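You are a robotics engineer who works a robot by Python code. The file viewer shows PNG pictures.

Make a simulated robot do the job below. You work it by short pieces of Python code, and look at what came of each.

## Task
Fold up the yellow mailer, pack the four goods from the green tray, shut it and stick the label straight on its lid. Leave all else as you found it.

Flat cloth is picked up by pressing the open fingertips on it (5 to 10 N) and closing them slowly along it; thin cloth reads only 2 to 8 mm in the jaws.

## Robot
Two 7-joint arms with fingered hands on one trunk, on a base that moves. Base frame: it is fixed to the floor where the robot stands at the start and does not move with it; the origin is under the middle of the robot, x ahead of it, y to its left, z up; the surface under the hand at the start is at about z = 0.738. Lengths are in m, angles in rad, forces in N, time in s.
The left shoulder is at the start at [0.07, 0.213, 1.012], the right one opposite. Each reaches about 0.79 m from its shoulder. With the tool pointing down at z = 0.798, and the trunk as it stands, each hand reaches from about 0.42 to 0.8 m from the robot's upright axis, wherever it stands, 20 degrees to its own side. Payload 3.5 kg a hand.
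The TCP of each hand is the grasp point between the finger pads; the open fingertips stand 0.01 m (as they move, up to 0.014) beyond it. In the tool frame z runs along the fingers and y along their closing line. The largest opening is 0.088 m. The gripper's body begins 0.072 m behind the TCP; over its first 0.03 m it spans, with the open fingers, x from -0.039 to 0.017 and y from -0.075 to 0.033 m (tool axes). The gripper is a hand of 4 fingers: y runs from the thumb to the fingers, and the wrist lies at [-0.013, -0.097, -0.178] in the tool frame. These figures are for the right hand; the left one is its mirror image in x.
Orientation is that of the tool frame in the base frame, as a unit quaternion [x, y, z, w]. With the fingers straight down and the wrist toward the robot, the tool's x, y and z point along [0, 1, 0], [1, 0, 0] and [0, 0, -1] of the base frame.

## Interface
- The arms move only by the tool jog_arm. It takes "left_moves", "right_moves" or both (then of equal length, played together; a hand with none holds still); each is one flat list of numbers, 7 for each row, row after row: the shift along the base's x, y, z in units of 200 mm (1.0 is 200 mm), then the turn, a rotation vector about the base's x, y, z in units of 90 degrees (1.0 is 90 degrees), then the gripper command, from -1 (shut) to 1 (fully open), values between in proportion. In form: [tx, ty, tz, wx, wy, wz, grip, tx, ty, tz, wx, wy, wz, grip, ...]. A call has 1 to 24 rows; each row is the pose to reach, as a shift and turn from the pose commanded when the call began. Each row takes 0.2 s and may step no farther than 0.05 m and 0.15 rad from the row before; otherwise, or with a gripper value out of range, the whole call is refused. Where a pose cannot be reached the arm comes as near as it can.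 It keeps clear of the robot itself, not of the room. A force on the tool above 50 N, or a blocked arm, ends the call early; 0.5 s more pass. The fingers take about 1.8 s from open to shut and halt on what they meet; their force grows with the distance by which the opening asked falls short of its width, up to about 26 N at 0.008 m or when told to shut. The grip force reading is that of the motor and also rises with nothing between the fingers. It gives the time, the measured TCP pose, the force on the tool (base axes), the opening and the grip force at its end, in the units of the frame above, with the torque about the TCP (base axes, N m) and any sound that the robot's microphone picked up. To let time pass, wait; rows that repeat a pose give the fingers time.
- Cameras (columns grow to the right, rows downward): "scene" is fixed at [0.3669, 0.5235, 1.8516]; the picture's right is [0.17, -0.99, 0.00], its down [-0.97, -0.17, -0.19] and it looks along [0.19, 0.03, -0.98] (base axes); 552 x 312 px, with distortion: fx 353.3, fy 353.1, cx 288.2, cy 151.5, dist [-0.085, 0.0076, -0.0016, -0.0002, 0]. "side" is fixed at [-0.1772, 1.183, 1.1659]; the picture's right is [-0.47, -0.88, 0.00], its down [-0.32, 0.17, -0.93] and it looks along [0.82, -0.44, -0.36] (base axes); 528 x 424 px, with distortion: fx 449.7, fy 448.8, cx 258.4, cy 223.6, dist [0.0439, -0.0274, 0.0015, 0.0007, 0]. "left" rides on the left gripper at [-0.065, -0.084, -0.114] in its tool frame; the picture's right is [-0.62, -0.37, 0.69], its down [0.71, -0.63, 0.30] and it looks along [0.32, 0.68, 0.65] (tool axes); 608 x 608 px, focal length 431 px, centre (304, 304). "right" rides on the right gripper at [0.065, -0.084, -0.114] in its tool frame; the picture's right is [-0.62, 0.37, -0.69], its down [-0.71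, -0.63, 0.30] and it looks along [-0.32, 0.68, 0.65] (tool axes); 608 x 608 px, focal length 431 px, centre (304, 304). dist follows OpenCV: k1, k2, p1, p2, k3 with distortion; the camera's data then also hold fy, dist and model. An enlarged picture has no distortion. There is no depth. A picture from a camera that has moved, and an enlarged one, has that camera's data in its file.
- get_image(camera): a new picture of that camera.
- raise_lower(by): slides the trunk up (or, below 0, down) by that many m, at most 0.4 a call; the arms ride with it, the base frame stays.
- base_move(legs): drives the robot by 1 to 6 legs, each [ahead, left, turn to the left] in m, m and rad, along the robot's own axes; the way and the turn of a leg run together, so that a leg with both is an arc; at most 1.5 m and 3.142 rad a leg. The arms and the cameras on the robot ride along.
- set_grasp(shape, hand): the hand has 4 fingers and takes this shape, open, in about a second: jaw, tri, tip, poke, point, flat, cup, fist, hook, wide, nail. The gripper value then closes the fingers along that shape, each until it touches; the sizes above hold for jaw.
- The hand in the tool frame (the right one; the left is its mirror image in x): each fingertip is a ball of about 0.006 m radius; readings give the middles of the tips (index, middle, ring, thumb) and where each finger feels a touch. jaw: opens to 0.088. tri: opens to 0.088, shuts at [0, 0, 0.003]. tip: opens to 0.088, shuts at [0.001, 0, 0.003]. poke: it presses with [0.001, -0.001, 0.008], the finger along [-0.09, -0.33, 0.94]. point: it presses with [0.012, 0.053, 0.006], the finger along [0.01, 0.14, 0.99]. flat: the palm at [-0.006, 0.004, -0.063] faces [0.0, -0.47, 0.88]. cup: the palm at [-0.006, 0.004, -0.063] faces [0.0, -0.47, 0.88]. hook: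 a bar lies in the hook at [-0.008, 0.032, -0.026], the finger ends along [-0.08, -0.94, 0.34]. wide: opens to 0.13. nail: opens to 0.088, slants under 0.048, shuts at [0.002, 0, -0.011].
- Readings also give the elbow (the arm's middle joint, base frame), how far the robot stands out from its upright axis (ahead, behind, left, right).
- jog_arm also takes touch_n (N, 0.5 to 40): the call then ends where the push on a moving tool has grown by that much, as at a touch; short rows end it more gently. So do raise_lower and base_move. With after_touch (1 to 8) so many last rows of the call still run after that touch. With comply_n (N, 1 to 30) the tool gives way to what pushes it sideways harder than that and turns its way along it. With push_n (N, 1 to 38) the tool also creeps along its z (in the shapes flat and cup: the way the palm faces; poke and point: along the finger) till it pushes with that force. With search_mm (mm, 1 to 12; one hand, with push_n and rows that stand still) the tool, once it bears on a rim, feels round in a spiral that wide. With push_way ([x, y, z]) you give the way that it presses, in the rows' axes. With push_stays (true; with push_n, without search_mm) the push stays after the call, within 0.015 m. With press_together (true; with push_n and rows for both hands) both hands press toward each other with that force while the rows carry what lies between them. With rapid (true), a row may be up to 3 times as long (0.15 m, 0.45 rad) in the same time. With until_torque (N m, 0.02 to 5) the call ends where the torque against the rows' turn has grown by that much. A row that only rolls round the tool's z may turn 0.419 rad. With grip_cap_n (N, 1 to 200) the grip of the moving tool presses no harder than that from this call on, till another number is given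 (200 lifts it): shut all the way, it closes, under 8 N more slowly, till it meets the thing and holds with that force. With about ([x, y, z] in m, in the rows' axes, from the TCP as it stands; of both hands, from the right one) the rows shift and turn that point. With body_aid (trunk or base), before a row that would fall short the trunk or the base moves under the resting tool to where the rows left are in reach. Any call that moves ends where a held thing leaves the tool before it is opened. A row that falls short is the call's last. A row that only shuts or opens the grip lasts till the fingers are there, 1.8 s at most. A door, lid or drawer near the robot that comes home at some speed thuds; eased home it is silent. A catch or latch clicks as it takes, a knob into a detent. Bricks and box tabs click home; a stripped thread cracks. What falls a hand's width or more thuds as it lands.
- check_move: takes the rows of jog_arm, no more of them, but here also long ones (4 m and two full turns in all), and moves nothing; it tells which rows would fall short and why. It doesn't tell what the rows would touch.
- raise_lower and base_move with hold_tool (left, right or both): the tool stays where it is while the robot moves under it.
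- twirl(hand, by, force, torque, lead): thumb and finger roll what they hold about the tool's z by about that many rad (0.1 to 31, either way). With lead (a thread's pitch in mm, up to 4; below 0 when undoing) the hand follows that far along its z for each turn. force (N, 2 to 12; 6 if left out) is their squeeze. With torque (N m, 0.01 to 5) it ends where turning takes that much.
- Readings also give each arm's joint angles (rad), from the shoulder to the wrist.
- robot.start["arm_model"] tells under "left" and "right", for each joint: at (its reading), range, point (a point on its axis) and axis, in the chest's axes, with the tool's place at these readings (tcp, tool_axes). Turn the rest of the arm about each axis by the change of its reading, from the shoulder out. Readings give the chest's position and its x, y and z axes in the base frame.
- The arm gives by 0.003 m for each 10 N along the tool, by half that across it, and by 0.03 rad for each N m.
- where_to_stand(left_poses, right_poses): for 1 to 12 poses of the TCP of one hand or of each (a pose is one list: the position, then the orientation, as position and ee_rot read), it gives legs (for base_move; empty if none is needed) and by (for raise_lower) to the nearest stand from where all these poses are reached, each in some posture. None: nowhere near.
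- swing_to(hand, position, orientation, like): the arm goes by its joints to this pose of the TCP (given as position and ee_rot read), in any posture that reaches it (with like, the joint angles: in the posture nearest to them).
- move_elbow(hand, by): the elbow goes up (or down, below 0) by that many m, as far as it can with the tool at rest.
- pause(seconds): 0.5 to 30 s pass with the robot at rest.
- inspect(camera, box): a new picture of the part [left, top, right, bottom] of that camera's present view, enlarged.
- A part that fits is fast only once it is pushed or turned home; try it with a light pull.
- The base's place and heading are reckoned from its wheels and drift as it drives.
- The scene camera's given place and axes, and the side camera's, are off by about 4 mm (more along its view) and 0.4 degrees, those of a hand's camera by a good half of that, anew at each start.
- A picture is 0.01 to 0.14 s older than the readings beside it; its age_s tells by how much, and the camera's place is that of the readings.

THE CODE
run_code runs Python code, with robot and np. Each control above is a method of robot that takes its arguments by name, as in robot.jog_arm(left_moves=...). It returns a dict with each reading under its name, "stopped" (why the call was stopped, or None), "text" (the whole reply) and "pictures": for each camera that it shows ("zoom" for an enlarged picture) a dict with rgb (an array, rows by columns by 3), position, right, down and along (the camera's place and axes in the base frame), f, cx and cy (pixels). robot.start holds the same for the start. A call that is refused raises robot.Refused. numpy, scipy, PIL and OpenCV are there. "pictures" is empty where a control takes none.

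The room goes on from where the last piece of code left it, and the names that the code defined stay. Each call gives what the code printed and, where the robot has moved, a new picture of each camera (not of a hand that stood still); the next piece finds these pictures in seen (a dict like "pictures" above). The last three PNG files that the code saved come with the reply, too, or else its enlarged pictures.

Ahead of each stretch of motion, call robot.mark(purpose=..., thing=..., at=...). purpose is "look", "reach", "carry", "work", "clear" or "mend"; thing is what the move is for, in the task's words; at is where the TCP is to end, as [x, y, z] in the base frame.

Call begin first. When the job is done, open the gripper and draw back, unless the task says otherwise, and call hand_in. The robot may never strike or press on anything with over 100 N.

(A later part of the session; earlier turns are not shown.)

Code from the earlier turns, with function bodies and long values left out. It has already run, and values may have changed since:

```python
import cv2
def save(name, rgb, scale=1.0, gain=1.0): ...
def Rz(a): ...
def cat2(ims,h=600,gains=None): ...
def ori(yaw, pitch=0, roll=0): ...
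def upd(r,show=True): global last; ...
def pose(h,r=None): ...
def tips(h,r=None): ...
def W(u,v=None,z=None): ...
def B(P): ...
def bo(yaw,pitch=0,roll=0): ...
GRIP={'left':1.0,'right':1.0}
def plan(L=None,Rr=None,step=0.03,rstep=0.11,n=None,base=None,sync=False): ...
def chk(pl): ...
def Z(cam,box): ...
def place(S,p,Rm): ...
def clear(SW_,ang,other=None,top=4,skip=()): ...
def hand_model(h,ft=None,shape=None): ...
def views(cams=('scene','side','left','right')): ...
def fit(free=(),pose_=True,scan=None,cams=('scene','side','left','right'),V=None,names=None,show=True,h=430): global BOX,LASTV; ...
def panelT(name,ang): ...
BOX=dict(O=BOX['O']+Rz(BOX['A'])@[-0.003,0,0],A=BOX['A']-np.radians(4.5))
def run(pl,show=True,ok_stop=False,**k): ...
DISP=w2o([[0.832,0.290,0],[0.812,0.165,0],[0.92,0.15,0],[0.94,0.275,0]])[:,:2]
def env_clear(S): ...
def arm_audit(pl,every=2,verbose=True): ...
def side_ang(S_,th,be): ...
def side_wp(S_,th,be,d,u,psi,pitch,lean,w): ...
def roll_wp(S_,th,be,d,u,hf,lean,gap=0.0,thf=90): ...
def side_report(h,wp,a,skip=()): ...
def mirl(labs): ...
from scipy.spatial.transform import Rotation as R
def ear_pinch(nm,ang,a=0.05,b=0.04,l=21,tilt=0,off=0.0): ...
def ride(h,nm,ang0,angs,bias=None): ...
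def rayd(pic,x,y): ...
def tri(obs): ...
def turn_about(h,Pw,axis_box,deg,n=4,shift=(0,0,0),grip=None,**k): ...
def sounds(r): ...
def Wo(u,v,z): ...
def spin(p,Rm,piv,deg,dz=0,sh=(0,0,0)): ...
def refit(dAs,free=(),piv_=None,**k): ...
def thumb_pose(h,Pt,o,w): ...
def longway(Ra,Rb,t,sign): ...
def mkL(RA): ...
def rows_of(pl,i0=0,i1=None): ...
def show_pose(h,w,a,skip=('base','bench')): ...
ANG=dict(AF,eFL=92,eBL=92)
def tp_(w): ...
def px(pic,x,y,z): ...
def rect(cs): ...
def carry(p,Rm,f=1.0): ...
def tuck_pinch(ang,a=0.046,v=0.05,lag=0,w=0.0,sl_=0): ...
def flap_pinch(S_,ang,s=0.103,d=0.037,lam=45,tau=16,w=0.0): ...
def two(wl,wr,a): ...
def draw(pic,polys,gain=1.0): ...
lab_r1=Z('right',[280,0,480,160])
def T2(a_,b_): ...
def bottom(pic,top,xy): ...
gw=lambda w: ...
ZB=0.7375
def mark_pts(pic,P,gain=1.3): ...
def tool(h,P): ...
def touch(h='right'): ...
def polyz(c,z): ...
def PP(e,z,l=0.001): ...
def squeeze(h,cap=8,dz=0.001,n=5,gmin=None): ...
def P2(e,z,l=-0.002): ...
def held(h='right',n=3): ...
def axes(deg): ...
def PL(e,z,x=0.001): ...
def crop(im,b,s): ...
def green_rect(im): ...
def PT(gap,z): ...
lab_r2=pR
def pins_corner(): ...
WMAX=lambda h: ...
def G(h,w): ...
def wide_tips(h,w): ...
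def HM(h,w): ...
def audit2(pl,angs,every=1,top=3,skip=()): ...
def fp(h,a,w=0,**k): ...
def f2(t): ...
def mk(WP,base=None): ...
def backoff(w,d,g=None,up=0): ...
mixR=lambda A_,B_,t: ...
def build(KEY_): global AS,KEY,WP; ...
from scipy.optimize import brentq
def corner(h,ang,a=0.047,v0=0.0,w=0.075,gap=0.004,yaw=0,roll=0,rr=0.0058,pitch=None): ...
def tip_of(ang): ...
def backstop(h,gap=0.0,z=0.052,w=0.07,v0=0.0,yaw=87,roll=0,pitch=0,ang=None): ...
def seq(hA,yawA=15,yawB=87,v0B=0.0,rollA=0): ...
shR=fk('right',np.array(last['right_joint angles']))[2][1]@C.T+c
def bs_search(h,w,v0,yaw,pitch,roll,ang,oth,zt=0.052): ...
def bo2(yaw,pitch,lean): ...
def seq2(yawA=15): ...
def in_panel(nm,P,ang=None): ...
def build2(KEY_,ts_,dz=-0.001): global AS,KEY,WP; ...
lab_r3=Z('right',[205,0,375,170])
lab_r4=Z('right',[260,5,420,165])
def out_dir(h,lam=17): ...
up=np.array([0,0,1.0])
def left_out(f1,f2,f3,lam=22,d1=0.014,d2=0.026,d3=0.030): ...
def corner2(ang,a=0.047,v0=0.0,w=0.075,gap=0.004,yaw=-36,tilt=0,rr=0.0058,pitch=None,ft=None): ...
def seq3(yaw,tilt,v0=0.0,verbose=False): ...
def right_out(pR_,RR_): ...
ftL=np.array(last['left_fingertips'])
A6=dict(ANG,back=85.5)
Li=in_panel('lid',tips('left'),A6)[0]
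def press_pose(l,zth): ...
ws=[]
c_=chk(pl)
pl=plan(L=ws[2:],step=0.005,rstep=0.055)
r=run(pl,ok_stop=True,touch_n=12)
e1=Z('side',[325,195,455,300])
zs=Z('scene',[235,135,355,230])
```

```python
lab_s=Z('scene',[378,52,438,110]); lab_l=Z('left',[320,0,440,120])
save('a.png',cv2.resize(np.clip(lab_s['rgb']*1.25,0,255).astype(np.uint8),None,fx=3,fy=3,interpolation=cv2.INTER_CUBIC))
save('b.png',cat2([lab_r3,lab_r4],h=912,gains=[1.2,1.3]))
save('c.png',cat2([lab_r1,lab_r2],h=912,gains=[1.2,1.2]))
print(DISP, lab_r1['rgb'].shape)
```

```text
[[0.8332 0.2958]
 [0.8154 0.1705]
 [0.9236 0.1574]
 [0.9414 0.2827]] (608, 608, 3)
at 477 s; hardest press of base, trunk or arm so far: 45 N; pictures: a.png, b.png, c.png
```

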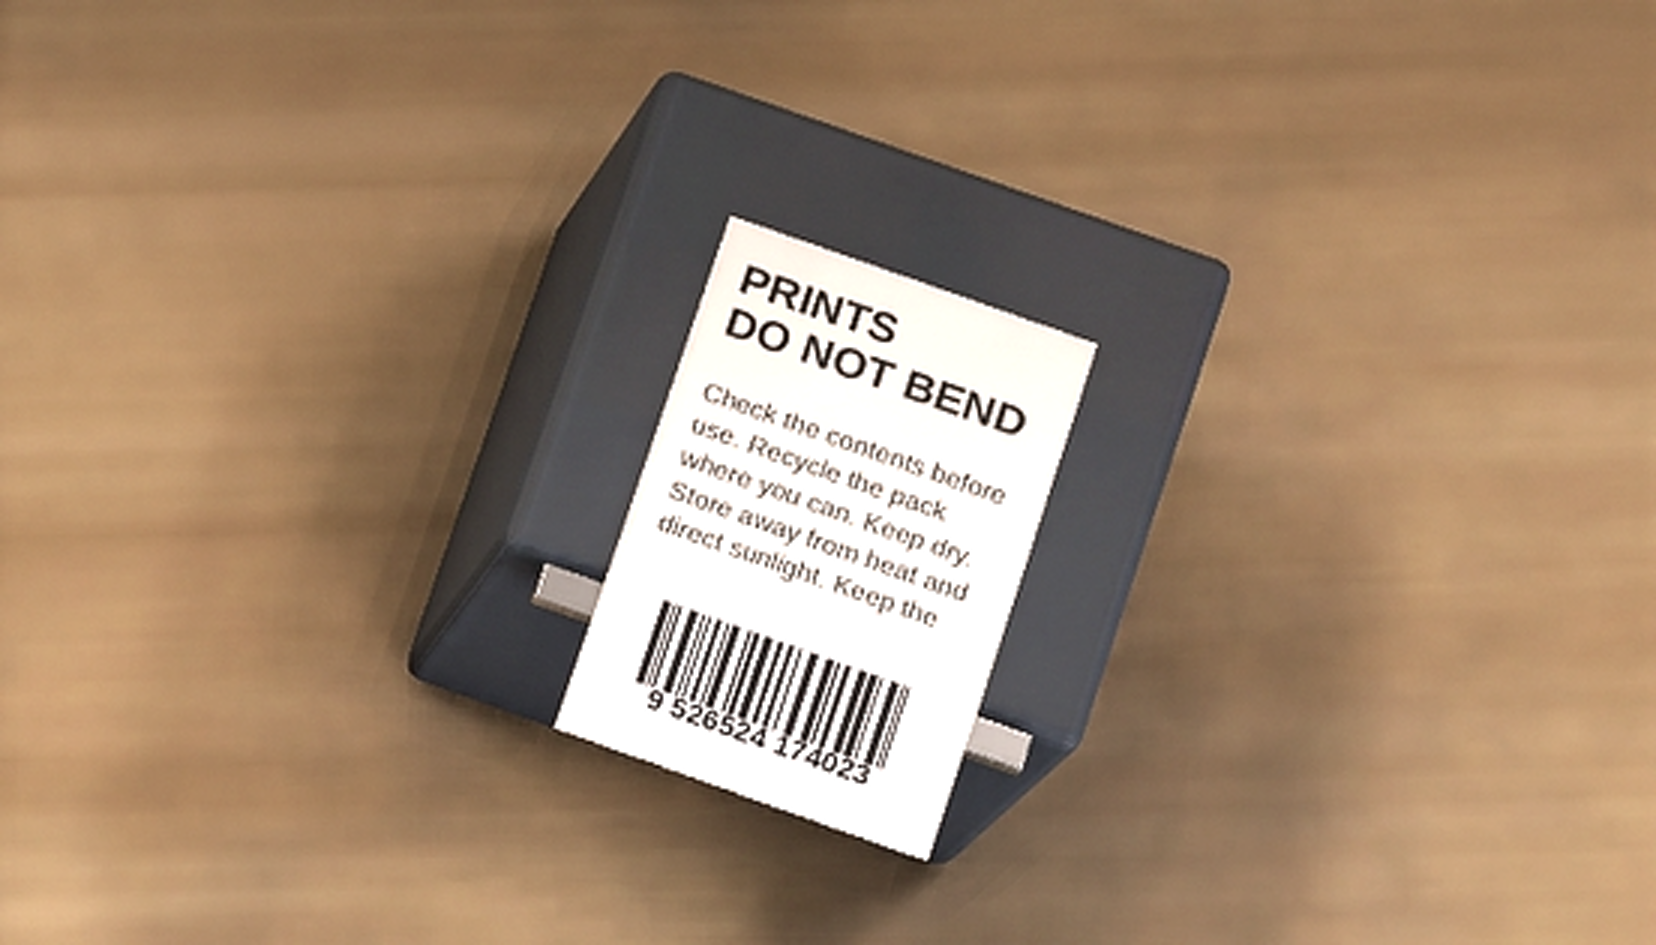

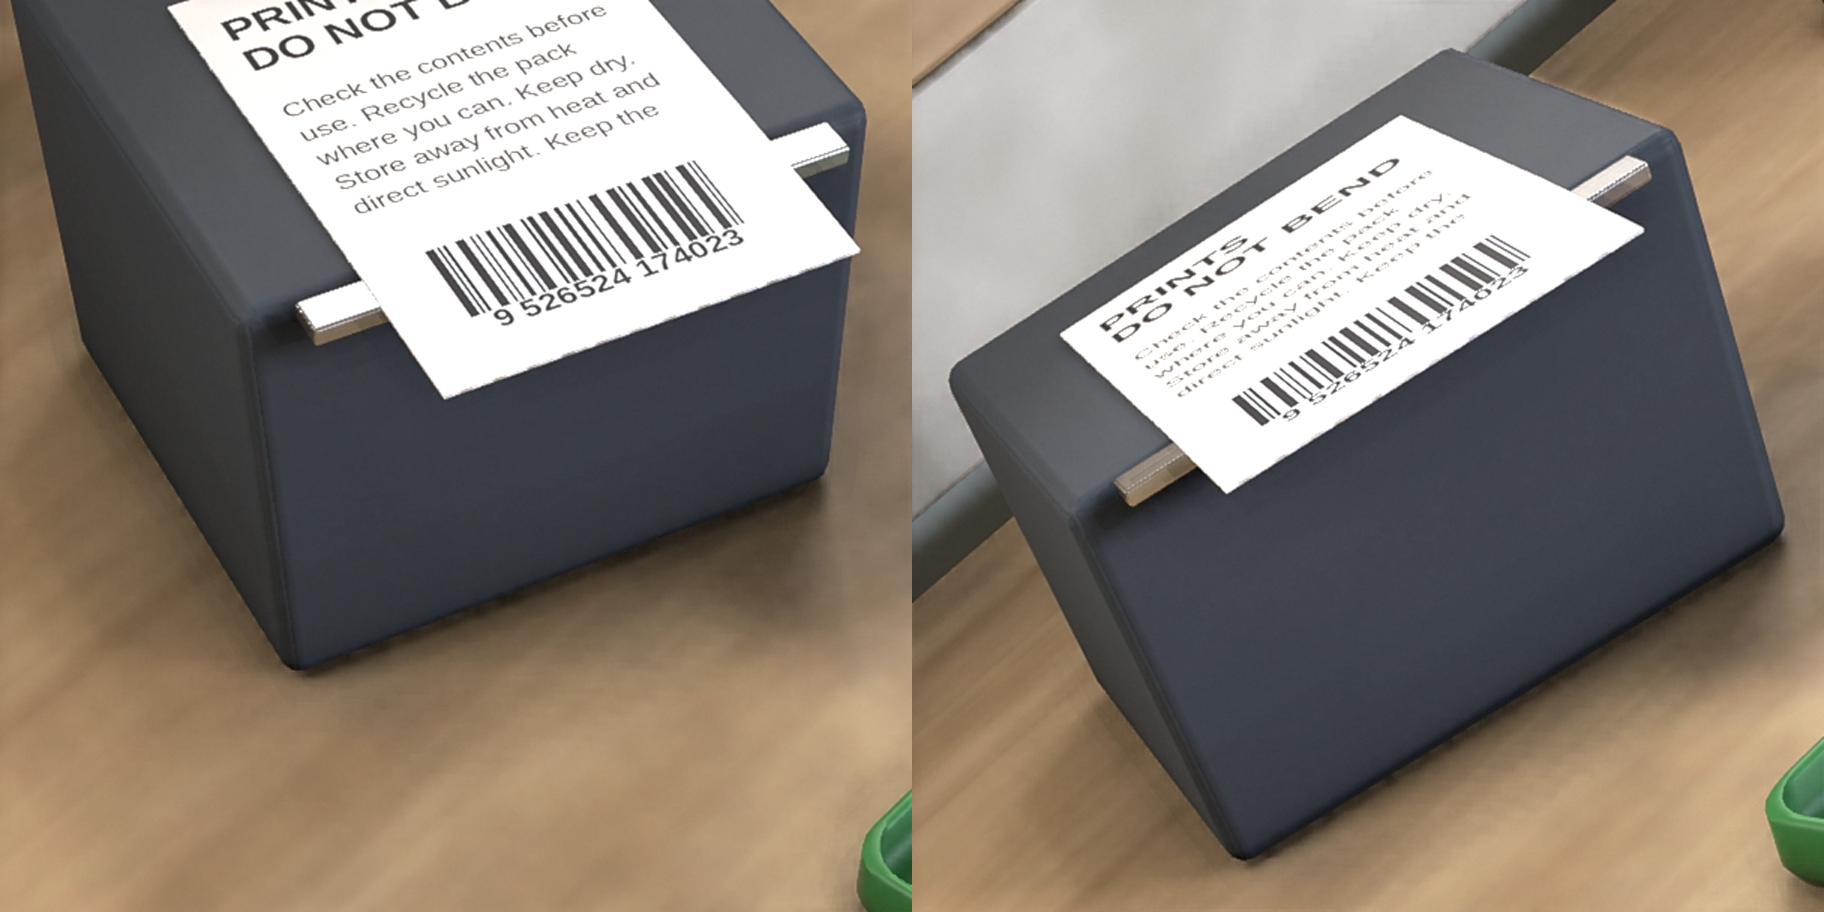

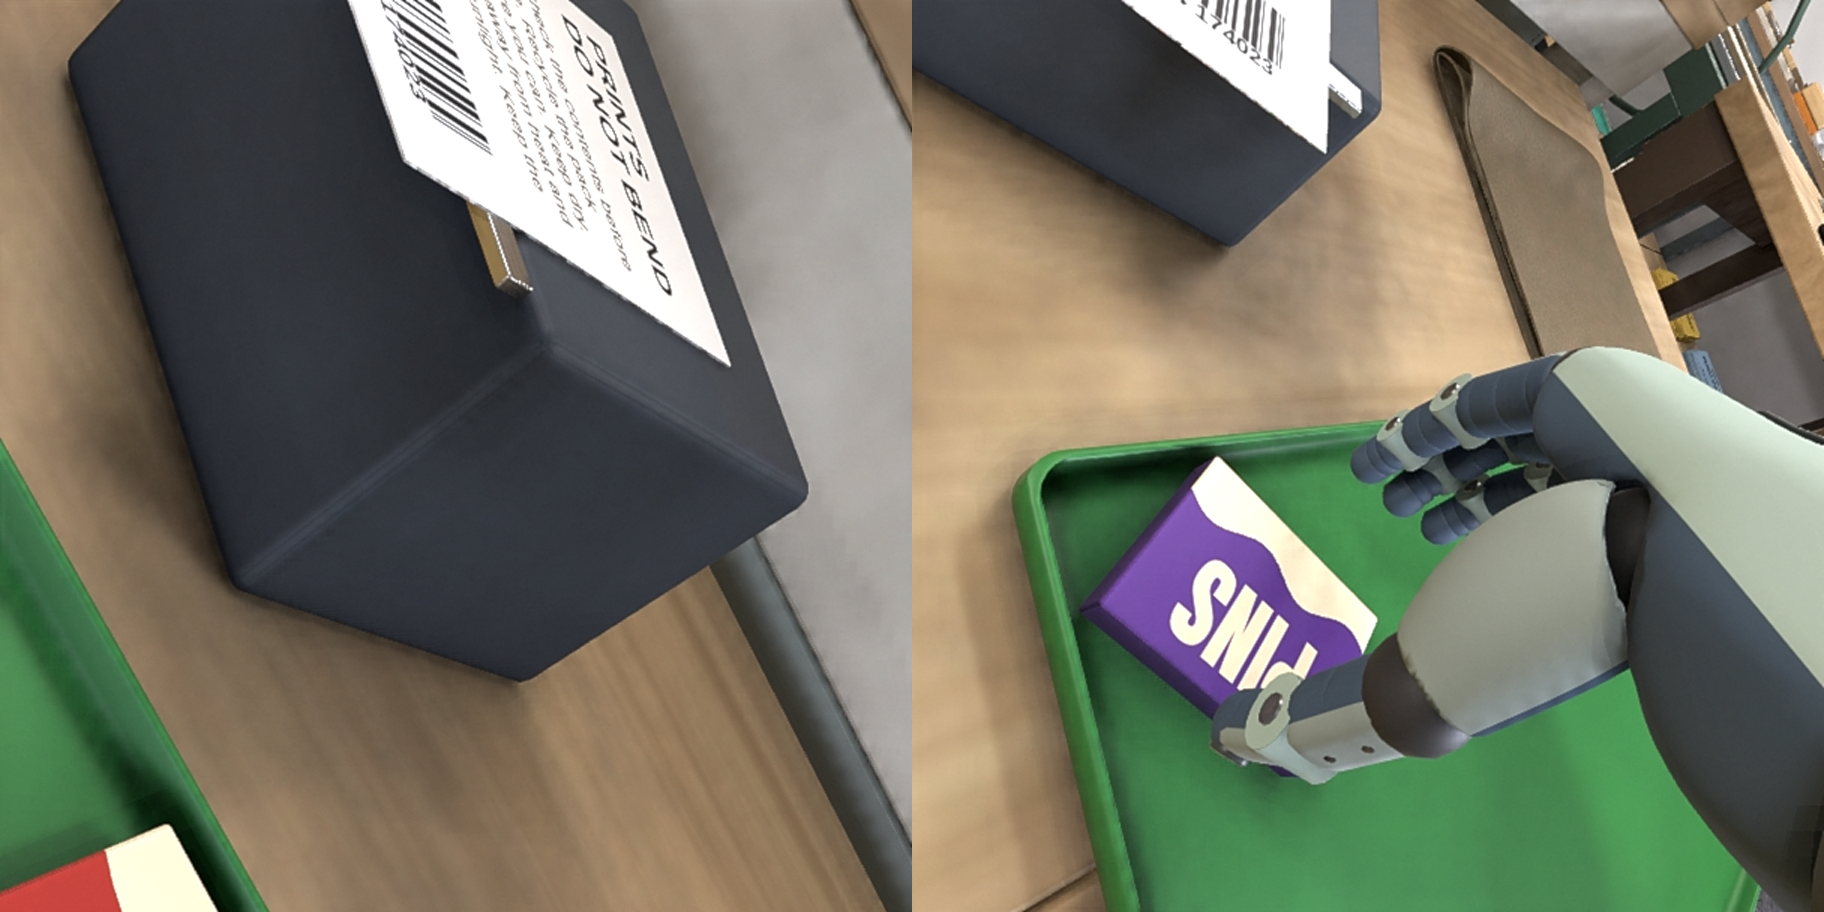

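```python
s3=lambda x,y:(lab_s,(x/3,y/3)); r3=lambda x,y:(lab_r3,(x/1.5,y/1.5)); r4=lambda x,y:(lab_r4,((x-912)/1.5,y/1.5)); r1=lambda x,y:(lab_r1,(x/1.5,y/1.5)); r2=lambda x,y:(lab_r2,((x-912)/1.5,y/1.5))
OB={'FL':[s3(555,726),r3(444,398),r4(1226,493)],'FR':[s3(929,861),r3(860,252),r4(1644,231),r1(405,162),r2(1326,152)],'BL':[s3(729,214),r3(166,4),r4(1060,334),r1(607,33)],'BR':[s3(1098,344),r4(1402,115),r1(730,365)],
    'barL':[s3(532,598),r3(315,333),r4(1129,492)],'barR':[s3(1022,768),r3(849,147),r4(1648,166),r1(510,277)],'topFL':[s3(505,545),r3(247,322),r4(1075,515)],'topFR':[s3(1075,742),r4(1672,135),r1(548,347)]}
LP={}
for k,o in OB.items():
    P,e=tri(o); LP[k]=P; print(k,(P-[0,0,ZB]).round(4),round(e,4))
d=(LP['BL']-LP['FL'])+(LP['BR']-LP['FR']); hl=np.degrees(np.arctan2(d[1],d[0])); print('heading',hl,'len',np.linalg.norm(d)/2,'wid',np.linalg.norm(LP['FL']-LP['FR']),np.linalg.norm(LP['BL']-LP['BR']),'slope',np.degrees(np.arcsin(d[2]/np.linalg.norm(d))))
eD,xD=axes(hl); F0=(LP['FL']+LP['FR'])/2
for k,P in LP.items(): print(k,np.round([(P-F0)@eD,(P-F0)@xD,P[2]-F0[2]],4))
print('front mid',F0,'from shoulder',np.linalg.norm((F0-shR)[:2]))
```

```text
FL [0.7899 0.2719 0.0736] 0.0012
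FR [0.7763 0.1964 0.0737] 0.0013
BL [0.9029 0.2516 0.0747] 0.001
BR [0.8897 0.1763 0.0747] 0.0007
barL [0.8155 0.2793 0.0735] 0.0012
barR [0.7985 0.1805 0.0735] 0.0015
topFL [0.8262 0.286  0.0721] 0.0011
topFR [0.8073 0.1705 0.0721] 0.001
heading -10.09617850441365 len 0.11498044366003642 wid 0.07679598933299871 0.07644519043874036 slope 0.5237286203248214
FL [ 0.0001  0.0384 -0.0001]
FR [-0.0001 -0.0384  0.0001]
BL [0.1149 0.0382 0.001 ]
BR [ 0.1151 -0.0382  0.0011]
barL [ 0.0239  0.0502 -0.0001]
barR [ 0.0246 -0.0501 -0.0001]
topFL [ 0.0334  0.0586 -0.0016]
topFR [ 0.035  -0.0584 -0.0015]
front mid [0.7831 0.2341 0.8111] from shoulder 0.6805931696401732
at 477 s; hardest press of base, trunk or arm so far: 45 N; pictures: none, as the robot has not moved
```

```python
zL=0.0742
def lab_pinch(back=0.0,upz=0.0,p=60,depth=0.012,x=0.004,w=0.0):
    o=ori(hl,p,0); P=np.r_[F0[:2],ZB+zL+upz]+eD*(depth-back)+xD*x; return (P-o@[0,0,0.003],o,G('right',w))
pR_,RR_=pose('right'); uu=Rz(BOX['A'])@np.array([1.0,0,0]); vv=Rz(BOX['A'])@np.array([0,1.0,0]); gq=G('right',0.03)
wpR=[(pR_+uu*0.008+up*0.03-vv*0.012,RR_,GRIP['right']),(np.array([0.625,0.47,ZB+0.125]),ori(88,22,0),G('right',0.05)),(np.array([0.685,0.35,ZB+0.135]),ori(35,40,0),gq),(lab_pinch(0.06,0.035,54)[0],lab_pinch(0.06,0.035,54)[1],gq),lab_pinch(0.04,0.008,60,w=0.03)]
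plR=plan(Rr=wpR,step=0.025,rstep=0.135); print(chk(plR)); audit2(plR,ANG,every=3,skip=('base',),top=2); arm_audit(plR)
print(min(env_clear(np.vstack(list(place(HM('right',0.04),P_,R_).values()))) for P_,R_ in zip(plR['right']['P'],plR['right']['R'])))
hd=[(plR['right']['P'][i],plR['right']['R'][i],0) for i in (2,6,10,14,-1)]+[lab_pinch(),lab_pinch(-0.014,0.055)]
park=(np.array([0.50,0.72,ZB+0.16]),ori(-20,10,0),0)
for O_,A_ in (((0.52,0.53),18),((0.55,0.52),18),((0.53,0.56),30),((0.55,0.50),11),((0.56,0.55),25)):
  for p in (60,75):
    e_,x_=axes(A_); o=ori(A_,p,0); base_=np.r_[O_,ZB]-e_*0.046-x_*0.016
    rows=hd+[((hd[-1][0]+base_+up*0.16)/2,ori((A_+hl)/2,p,0),0),(base_+up*0.14,o,0),(base_+up*0.088,o,0),(base_+up*0.09-e_*0.03,o,0)]
    print(O_,A_,p,chk(mk({'right':rows,'left':[(pose('left')[0]+up*0.06,pose('left')[1],0)]+[park]*(len(rows)-1)}))[:230])
```

```text
N=21 every row is in reach
0 r: thumb/back 14 thumb/lid 14
3 r: thumb/oR 24 thumb/back 24
6 r: index/back 69 index/oR 70
9 r: thumb/bench 108 index/oR 108
12 r: thumb/bench 112 cam/oR 120
15 r: cam/oR 98 cam/rR 98
18 r: thumb/bench 89 cam/bench 95
20 r: cam/bench 44 wrist/bench 49
right arm clearance 33 mm ('tray', 20) lowest wrist 0.089
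(np.float64(0.03426624002708604), 'tray')
(0.52, 0.53) 18 60 N=11 right hand would fall short: row 11 (row 11: joint 6 at its end (1 is at the shoulder); short by 0.008 m and 0.0 rad; the last pose is in reach with the trunk moved by -0.05 m; with body_aid the robot looks for a place from w
(0.52, 0.53) 18 75 N=11 right hand would fall short: row 9 (row 9: joint 5, 7 at its end (1 is at the shoulder); short by 0.012 m and 0.0 rad; another posture of the arm reaches the last pose; with body_aid the robot looks for a place from which the
(0.55, 0.52) 18 60 N=11 every row is in reach
(0.55, 0.52) 18 75 N=11 every row is in reach
(0.53, 0.56) 30 60 N=11 every row is in reach
(0.53, 0.56) 30 75 N=11 every row is in reach
(0.55, 0.5) 11 60 N=11 right hand would fall short: row 11 (row 11: joint 6 at its end (1 is at the shoulder); short by 0.008 m and 0.0 rad; the last pose is in reach with the trunk moved by 0.05 m; with body_aid the robot looks for a place from wh
(0.55, 0.5) 11 75 N=11 right hand would fall short: row 9 (row 9: joint 5, 7 at its end (1 is at the shoulder); short by 0.033 m and 0.035 rad; another posture of the arm reaches the last pose; with body_aid the robot looks for a place from which t
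(0.56, 0.55) 25 60 N=11 every row is in reach
(0.56, 0.55) 25 75 N=11 every row is in reach
at 477 s; hardest press of base, trunk or arm so far: 45 N; pictures: scene, side
```

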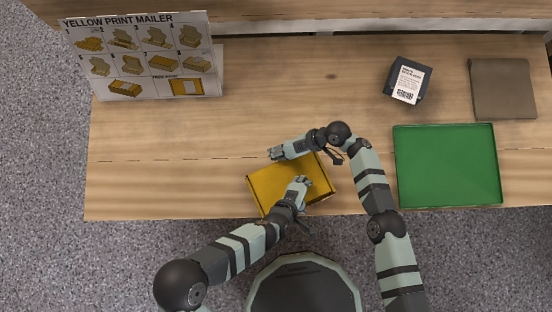

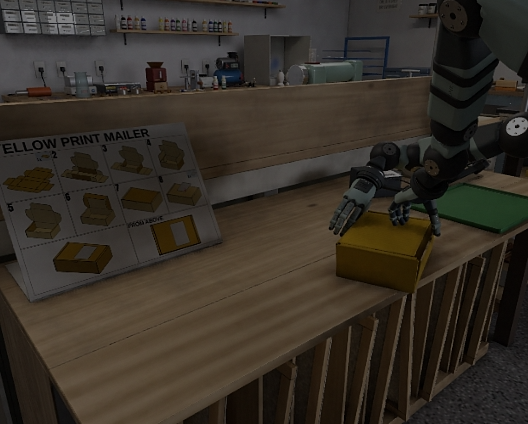

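```python
robot.mark(purpose='reach',thing='label',at=[float(x) for x in lab_pinch()[0]])
r=run(plR,ok_stop=True); touch('left')
pR=robot.get_image(camera='right')['pictures']['right']
LABW=np.array([np.r_[F0[:2],ZB+zL]+eD*a+xD*b for a,b in ((0,0.038),(0.115,0.038),(0.115,-0.038),(0,-0.038))])
save('a.png',draw(pR,[LABW],1.1),scale=1.6)
e1=Z('side',[325,150,475,300]); save('b.png',cat2([e1],h=800,gains=[2.8]))
```

```text
t 481.8 stopped: None ["right joints allow a turn about the tool's z of: [2.443, -5.061]", 'hardest press of base, trunk or arm so far: 45 N', 'stops so far: 1']
  left tcp [-0.0535 -0.0297  0.0853] F [ 0.5 -0.2  3.2]
  right tcp [ 0.0719 -0.4084  0.0879] idx [ 0.0842 -0.4142  0.1046] thb [ 0.0669 -0.4028  0.0678] F [ 0.3  0.  -0.3] w 0.0274 g 0.1 q [ 1.59  0.52  0.49  1.23 -0.28  1.31 -0.76] {}
  tips [[-0.0055, 0.0429, 0.003], [0.0104, 0.0437, 0.0036], [0.0227, 0.0443, 0.0004], [-0.0002, -0.0443, 0.0024]] 
  touch [None, None, [0.0254, 0.0466, 0.0051], None]
at 482 s; hardest press of base, trunk or arm so far: 45 N; pictures: scene, right, side, a.png, b.png
```

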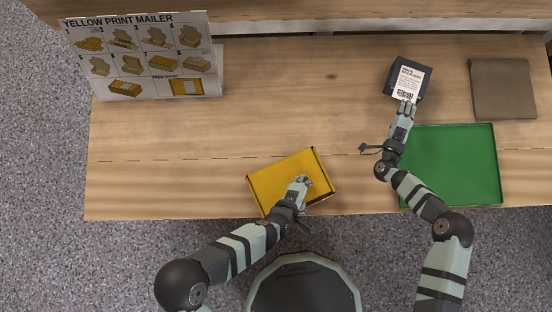

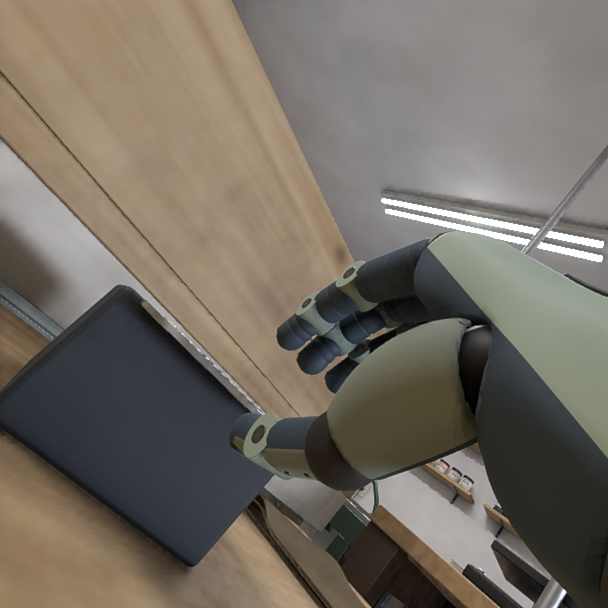

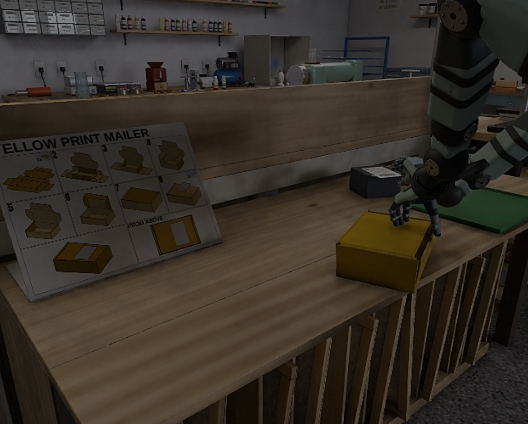

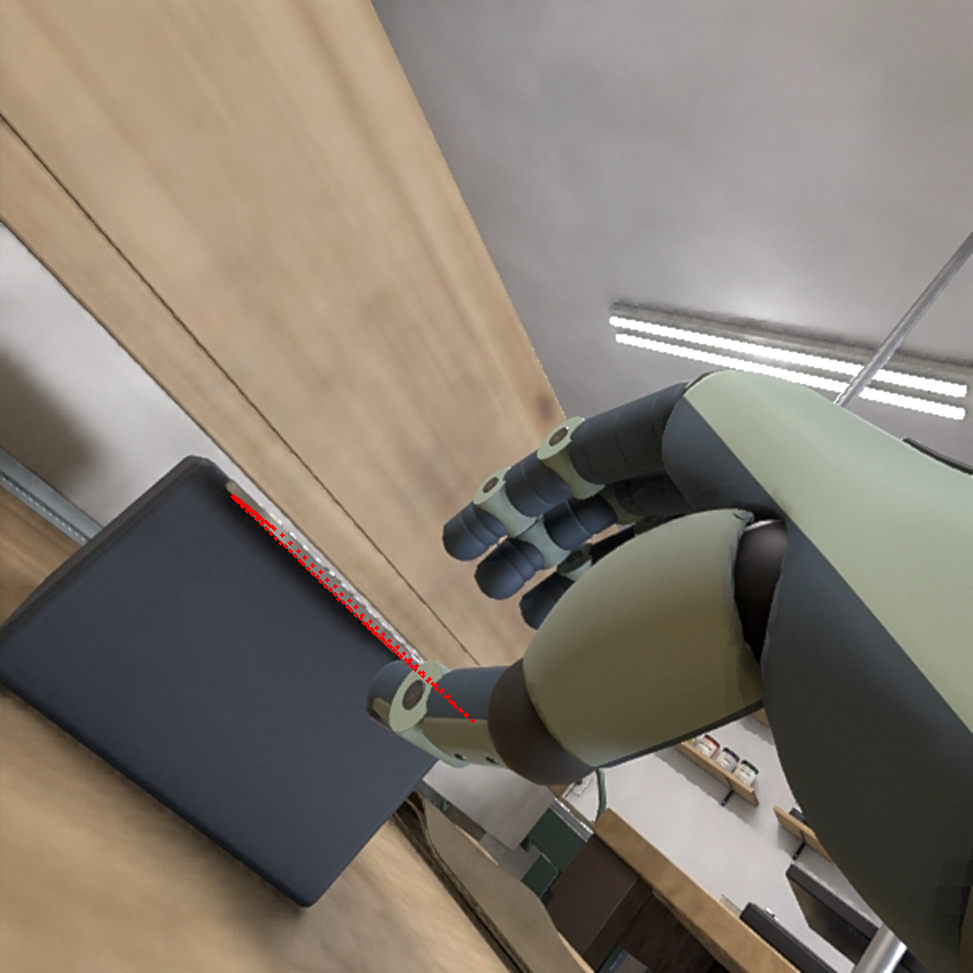

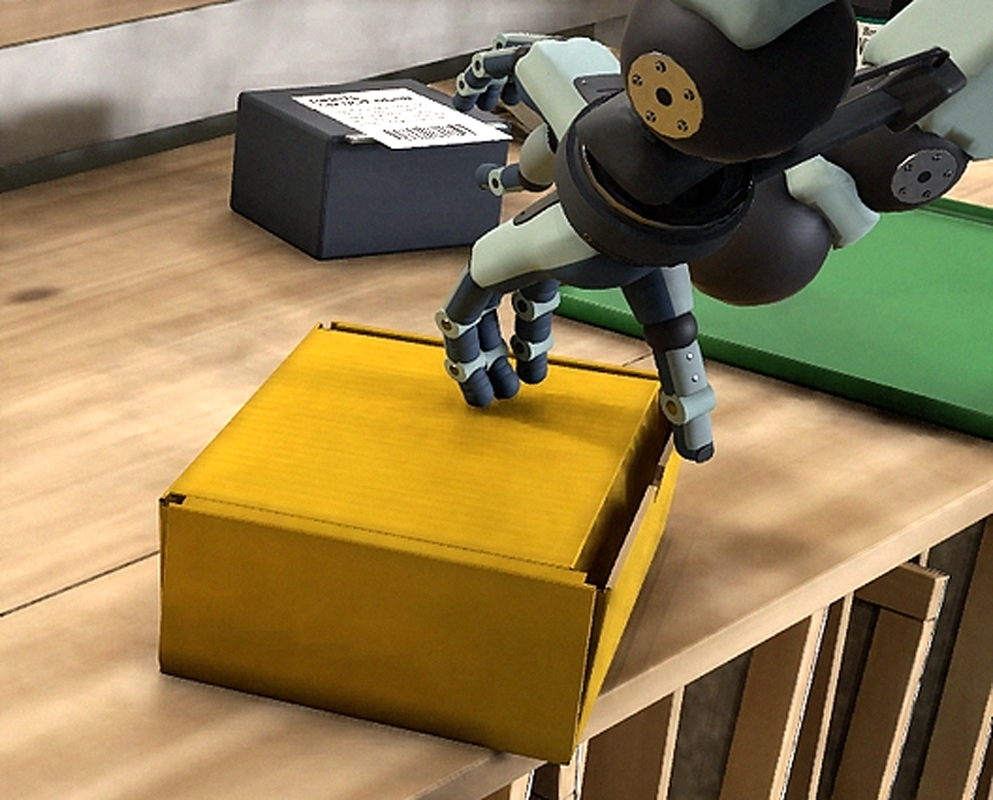

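```python
fit([],V=views(('scene','side','left')),show=False)
pL,RL=pose('left'); Rp_=bo(-36,0,0); Rp_=Rz(BOX['A'])@R.from_euler('y',np.radians(1.5)).as_matrix()@ori(-36,0,-2)
ftw=np.array([[-0.005,0.049,0.002],[0.009,0.05,0.003],[0.023,0.05,0],[0,-0.05,0.001]]); print((B(W(0,0,0.08)+ftw@Rp_.T)).round(4).tolist())
pl=plan(L=[(pL+up*0.009+uu*0.003,RL,GRIP['left']),(W(-0.025,-0.012,0.096),mixR(RL,Rp_,0.6),1.0),(W(-0.002,0.0,0.088),Rp_,1.0)],step=0.014,rstep=0.08); c_=chk(pl); print(c_); audit2(pl,dict(ANG,lid=95),skip=('base','bench'),top=2)
if 'every row' in c_:
    robot.mark(purpose='reach',thing='lid of the mailer',at=[float(x) for x in W(0,0,0.077)])
    r=run(pl,ok_stop=True); touch('left')
    e1=Z('side',[325,195,455,300]); save('b.png',cat2([e1],h=800,gains=[2.8]))
```

```text
box [0.461  0.5329] 35.3 moved [ 0.1 -1. ] 0.1 {'front': 86.1, 'eFL': 90.0, 'eFR': 90.5, 'back': 85.5, 'lid': 94.0, 'dR': 89.0, 'eBR': 90.5, 'eBL': 90.0, 'tuck': 84.0, 'oR': 90.0, 'rR': 90.0, 'iR': 89.5, 'oL': 90.0, 'rL': 90.0, 'iL': 90.0, 'dL': 89.0} med 0.82 n 142
[[0.0366, -0.0329, 0.0772], [0.0456, -0.0222, 0.0755], [0.0539, -0.0108, 0.0778], [-0.0405, 0.0294, 0.0801]]
N=5 every row is in reach
0 l: ring/lid 11 middle/lid 12
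1 l: ring/lid 13 middle/lid 14
2 l: middle/lid 15 ring/lid 16
3 l: middle/lid 12 index/lid 13
4 l: middle/lid 8 index/lid 8
t 483.8 stopped: None ["left joints allow a turn about the tool's z of: [2.618, -0.873]", 'hardest press of base, trunk or arm so far: 45 N', 'stops so far: 1']
  left tcp [-0.002   0.0024  0.0895] idx [ 0.0321 -0.0283  0.086 ] thb [-0.0421  0.0321  0.0902] F [-0.1 -0.2  0.6] w 0.0817 g 0.0 q [ 2.25 -0.04  0.59  1.84  0.36  0.18 -0.09] {}
  right tcp [ 0.071  -0.4056  0.0857] F [-0.1  1.2  0.7]
  tips [[-0.0047, 0.0456, 0.0027], [0.0086, 0.0497, 0.0029], [0.0224, 0.0496, -0.0001], [0.0006, -0.05, 0.0005]] 
  touch None
at 484 s; hardest press of base, trunk or arm so far: 45 N; pictures: scene, left, side, b.png
```

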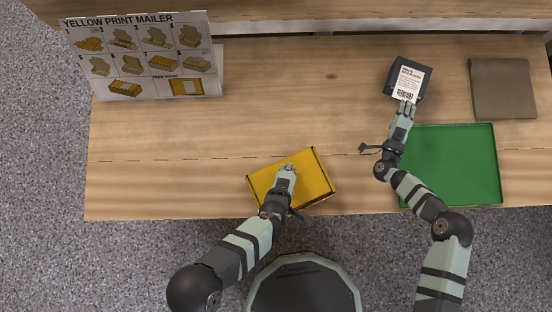

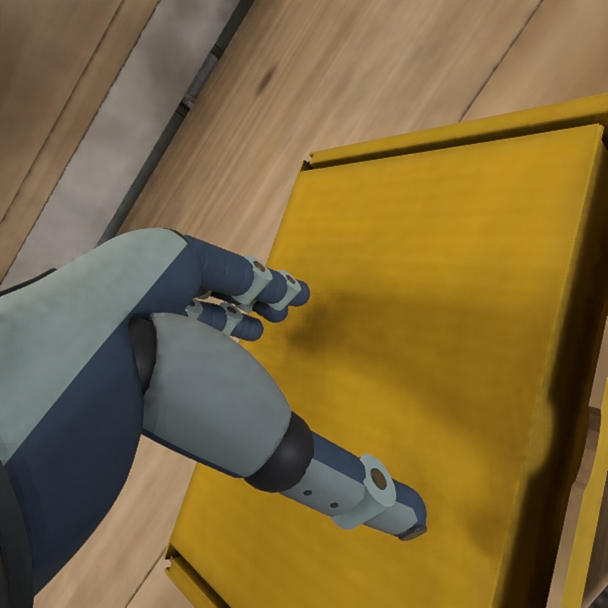

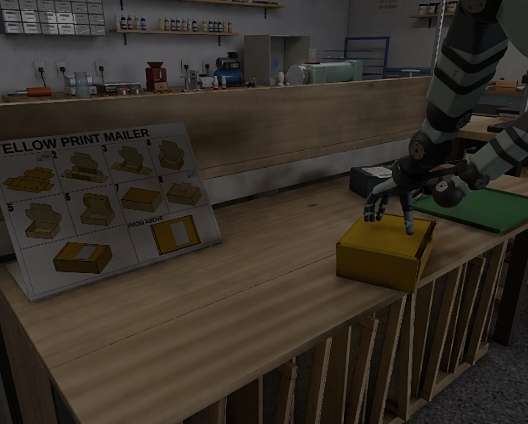

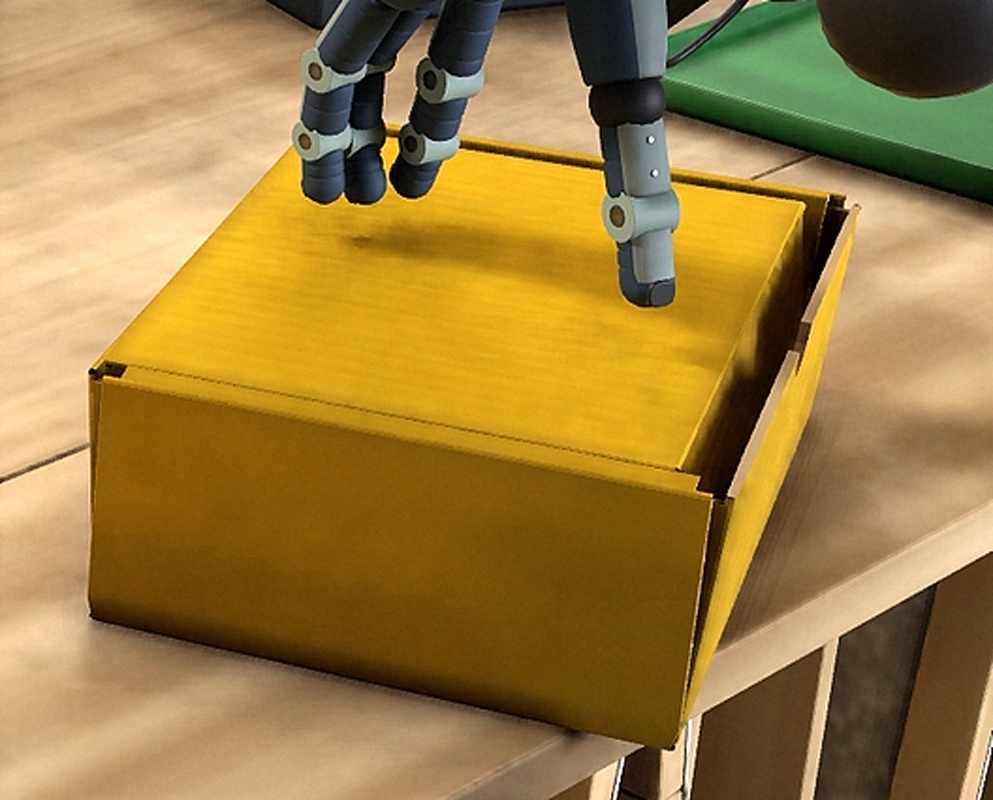

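```python
pL,RL=pose('left'); Rp_=R.from_rotvec(-vv*np.radians(3.6)).as_matrix()@RL
ft=np.array(last['left_fingertips']); print(B(pL+ft@Rp_.T)[:,2].round(4))
pl=plan(L=[(pL-up*0.006,Rp_),(pL-up*0.018,Rp_)],n=5); r=run(pl,ok_stop=True,touch_n=7); touch('left'); print(B(tips('left'))[:,2].round(4))
Ot=np.array([0.543,0.550,ZB]); At=np.radians(25); dA=At-BOX['A']
pL,RL=pose('left'); p1=Ot+Rz(dA)@(pL-BOX['O']); R1=Rz(dA)@RL
pl=plan(L=[(p1,R1)],n=9); c_=chk(pl); print(c_)
t=last.get('left_touch') or [None]*4
if 'every row' in c_ and t[3] is not None:
    robot.mark(purpose='mend',thing='mailer',at=[float(x) for x in p1])
    r=run(pl,ok_stop=True,push_n=9,push_way=[0,0,-1]); touch('left'); print(tips('left')[:,2]-ZB)
    BOX=dict(O=Ot.copy(),A=At); ANG.update(lid=96)
    V=refit([-4,0,4],cams=('scene','side','left'))
    e1=Z('side',[300,175,450,295]); zs=Z('scene',[225,110,355,215]); save('b.png',cat2([e1,zs],h=620,gains=[2.8,1.3]))
```

```text
[0.0881 0.0878 0.0905 0.0876]
t 487.8 stopped: stopped in row 5 (left hand): the force on the tool changed by as much as was asked; the commanded pose now lies on the row's line, as far along as the tool got ["left joints allow a turn about the tool's z of: [3.142, -0.698]", 'hardest press of base, trunk or arm so far: 45 N', 'stops so far: 1', "stopped in row 5 (left hand): the force on the tool changed by as much as was asked; the commanded pose now lies on the row's line, as far along as the tool got"]
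  left tcp [-0.0036  0.0017  0.0791] idx [ 0.0326 -0.0297  0.0776] thb [-0.0453  0.031   0.0763] F [-0.1  0.6  2.1] w 0.0819 g 0.1 q [ 2.23 -0.08  0.58  1.86  0.38  0.28 -0.07] {'left_touch': [None, [0.0131, 0.0532, 0.0097], None, None]}
  right tcp [ 0.071  -0.4052  0.0857] F [ 0.5 -0.5  0.8]
  tips [[-0.0041, 0.0476, 0.003], [0.0086, 0.0497, 0.0029], [0.0224, 0.0496, -0.0001], [-0.0007, -0.051, 0.0013]] 
  touch [None, [0.0131, 0.0532, 0.0097], None, None]
[0.0776 0.0775 0.0803 0.0763]
N=9 every row is in reach
at 488 s; hardest press of base, trunk or arm so far: 45 N; pictures: scene, left, side
```

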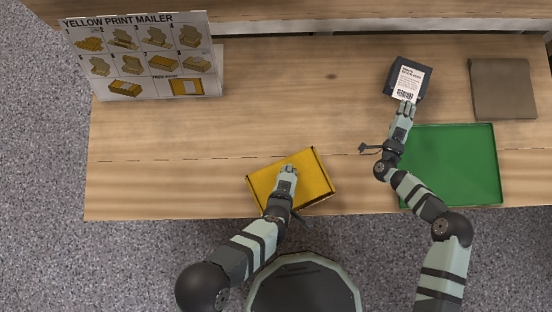

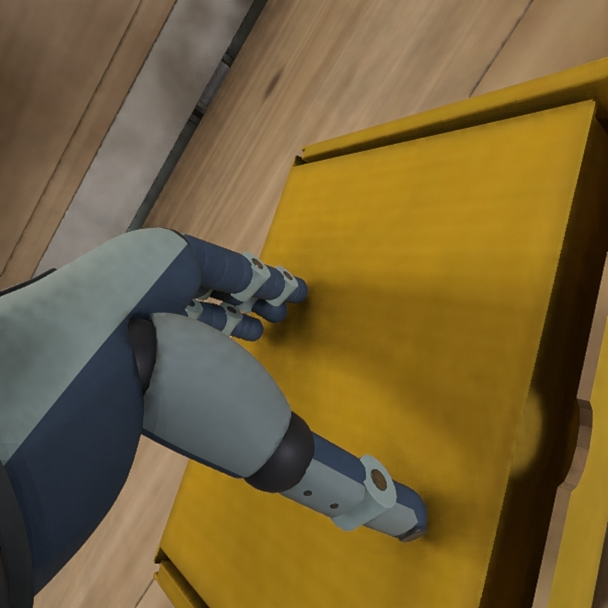

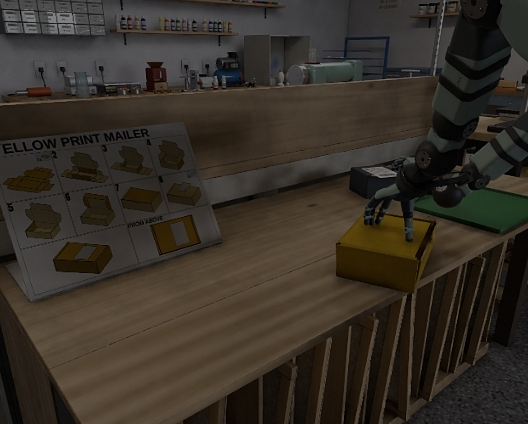

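```python
pL,RL=pose('left'); Pm=tips('left')[1]; dR_=R.from_rotvec(-vv*np.radians(2.2)).as_matrix(); p0_=Pm+dR_@(pL-Pm); R0_=dR_@RL
p1=Ot+Rz(dA)@(p0_-BOX['O']); R1=Rz(dA)@R0_
ws=[(p0_,R0_,1.0)]*3+[(p0_+(p1-p0_)*f_,mixR(R0_,R1,f_),1.0) for f_ in (0.04,0.12,0.24,0.37,0.5,0.63,0.76,0.88,0.96,1.0)]
pl=mk({'left':ws})
robot.mark(purpose='mend',thing='mailer',at=[float(x) for x in p1])
r=run(pl,ok_stop=True,push_n=9,push_way=[0,0,-1]); touch('left'); print(tips('left')[:,2]-ZB)
BOX=dict(O=Ot.copy(),A=At); ANG.update(lid=96)
V=refit([-4,0,4],cams=('scene','side','left'))
e1=Z('side',[300,175,450,295]); zs=Z('scene',[225,110,355,215]); save('b.png',cat2([e1,zs],h=620,gains=[2.8,1.3]))
```

```text
t 491.2 stopped: None ["left joints allow a turn about the tool's z of: [1.396, -0.873]", 'hardest press of base, trunk or arm so far: 45 N', 'stops so far: 1']
  left tcp [ 0.0723 -0.0321  0.0766] idx [ 0.1022 -0.0694  0.0758] thb [0.0365 0.0038 0.0742] F [-2.2 -1.2  8.2] w 0.0786 g 0.1 q [ 2.09 -0.09  0.48  1.47  0.17  0.04 -0.38] {'left_touch': [None, None, None, [-0.0011, -0.0561, 0.005]]}
  right tcp [ 0.0704 -0.4056  0.0861] F [-0.2 -0.3  0.2]
  tips [[-0.0041, 0.0476, 0.003], [0.0086, 0.0497, 0.0029], [0.0224, 0.0496, -0.0001], [-0.0012, -0.0507, 0.0]] 
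  touch [None, None, None, [-0.0011, -0.0561, 0.005]]
[0.0758 0.076  0.0791 0.0742]
[(5.18, np.float64(25.1)), (6.68, np.float64(23.9)), (6.76, np.float64(26.1))]
box [0.4654 0.5275] 35.29 moved [-53.4  15.3] 10.16 {'front': 86.1, 'eFL': 90.0, 'eFR': 90.5, 'back': 85.5, 'lid': 96.0, 'dR': 89.0, 'eBR': 90.5, 'eBL': 90.0, 'tuck': 84.0, 'oR': 90.0, 'rR': 90.0, 'iR': 89.5, 'oL': 90.0, 'rL': 90.0, 'iL': 90.0, 'dL': 89.0} med 0.8 n 125
at 500 s; hardest press of base, trunk or arm so far: 45 N; pictures: scene, left, side, fit.png, b.png
```

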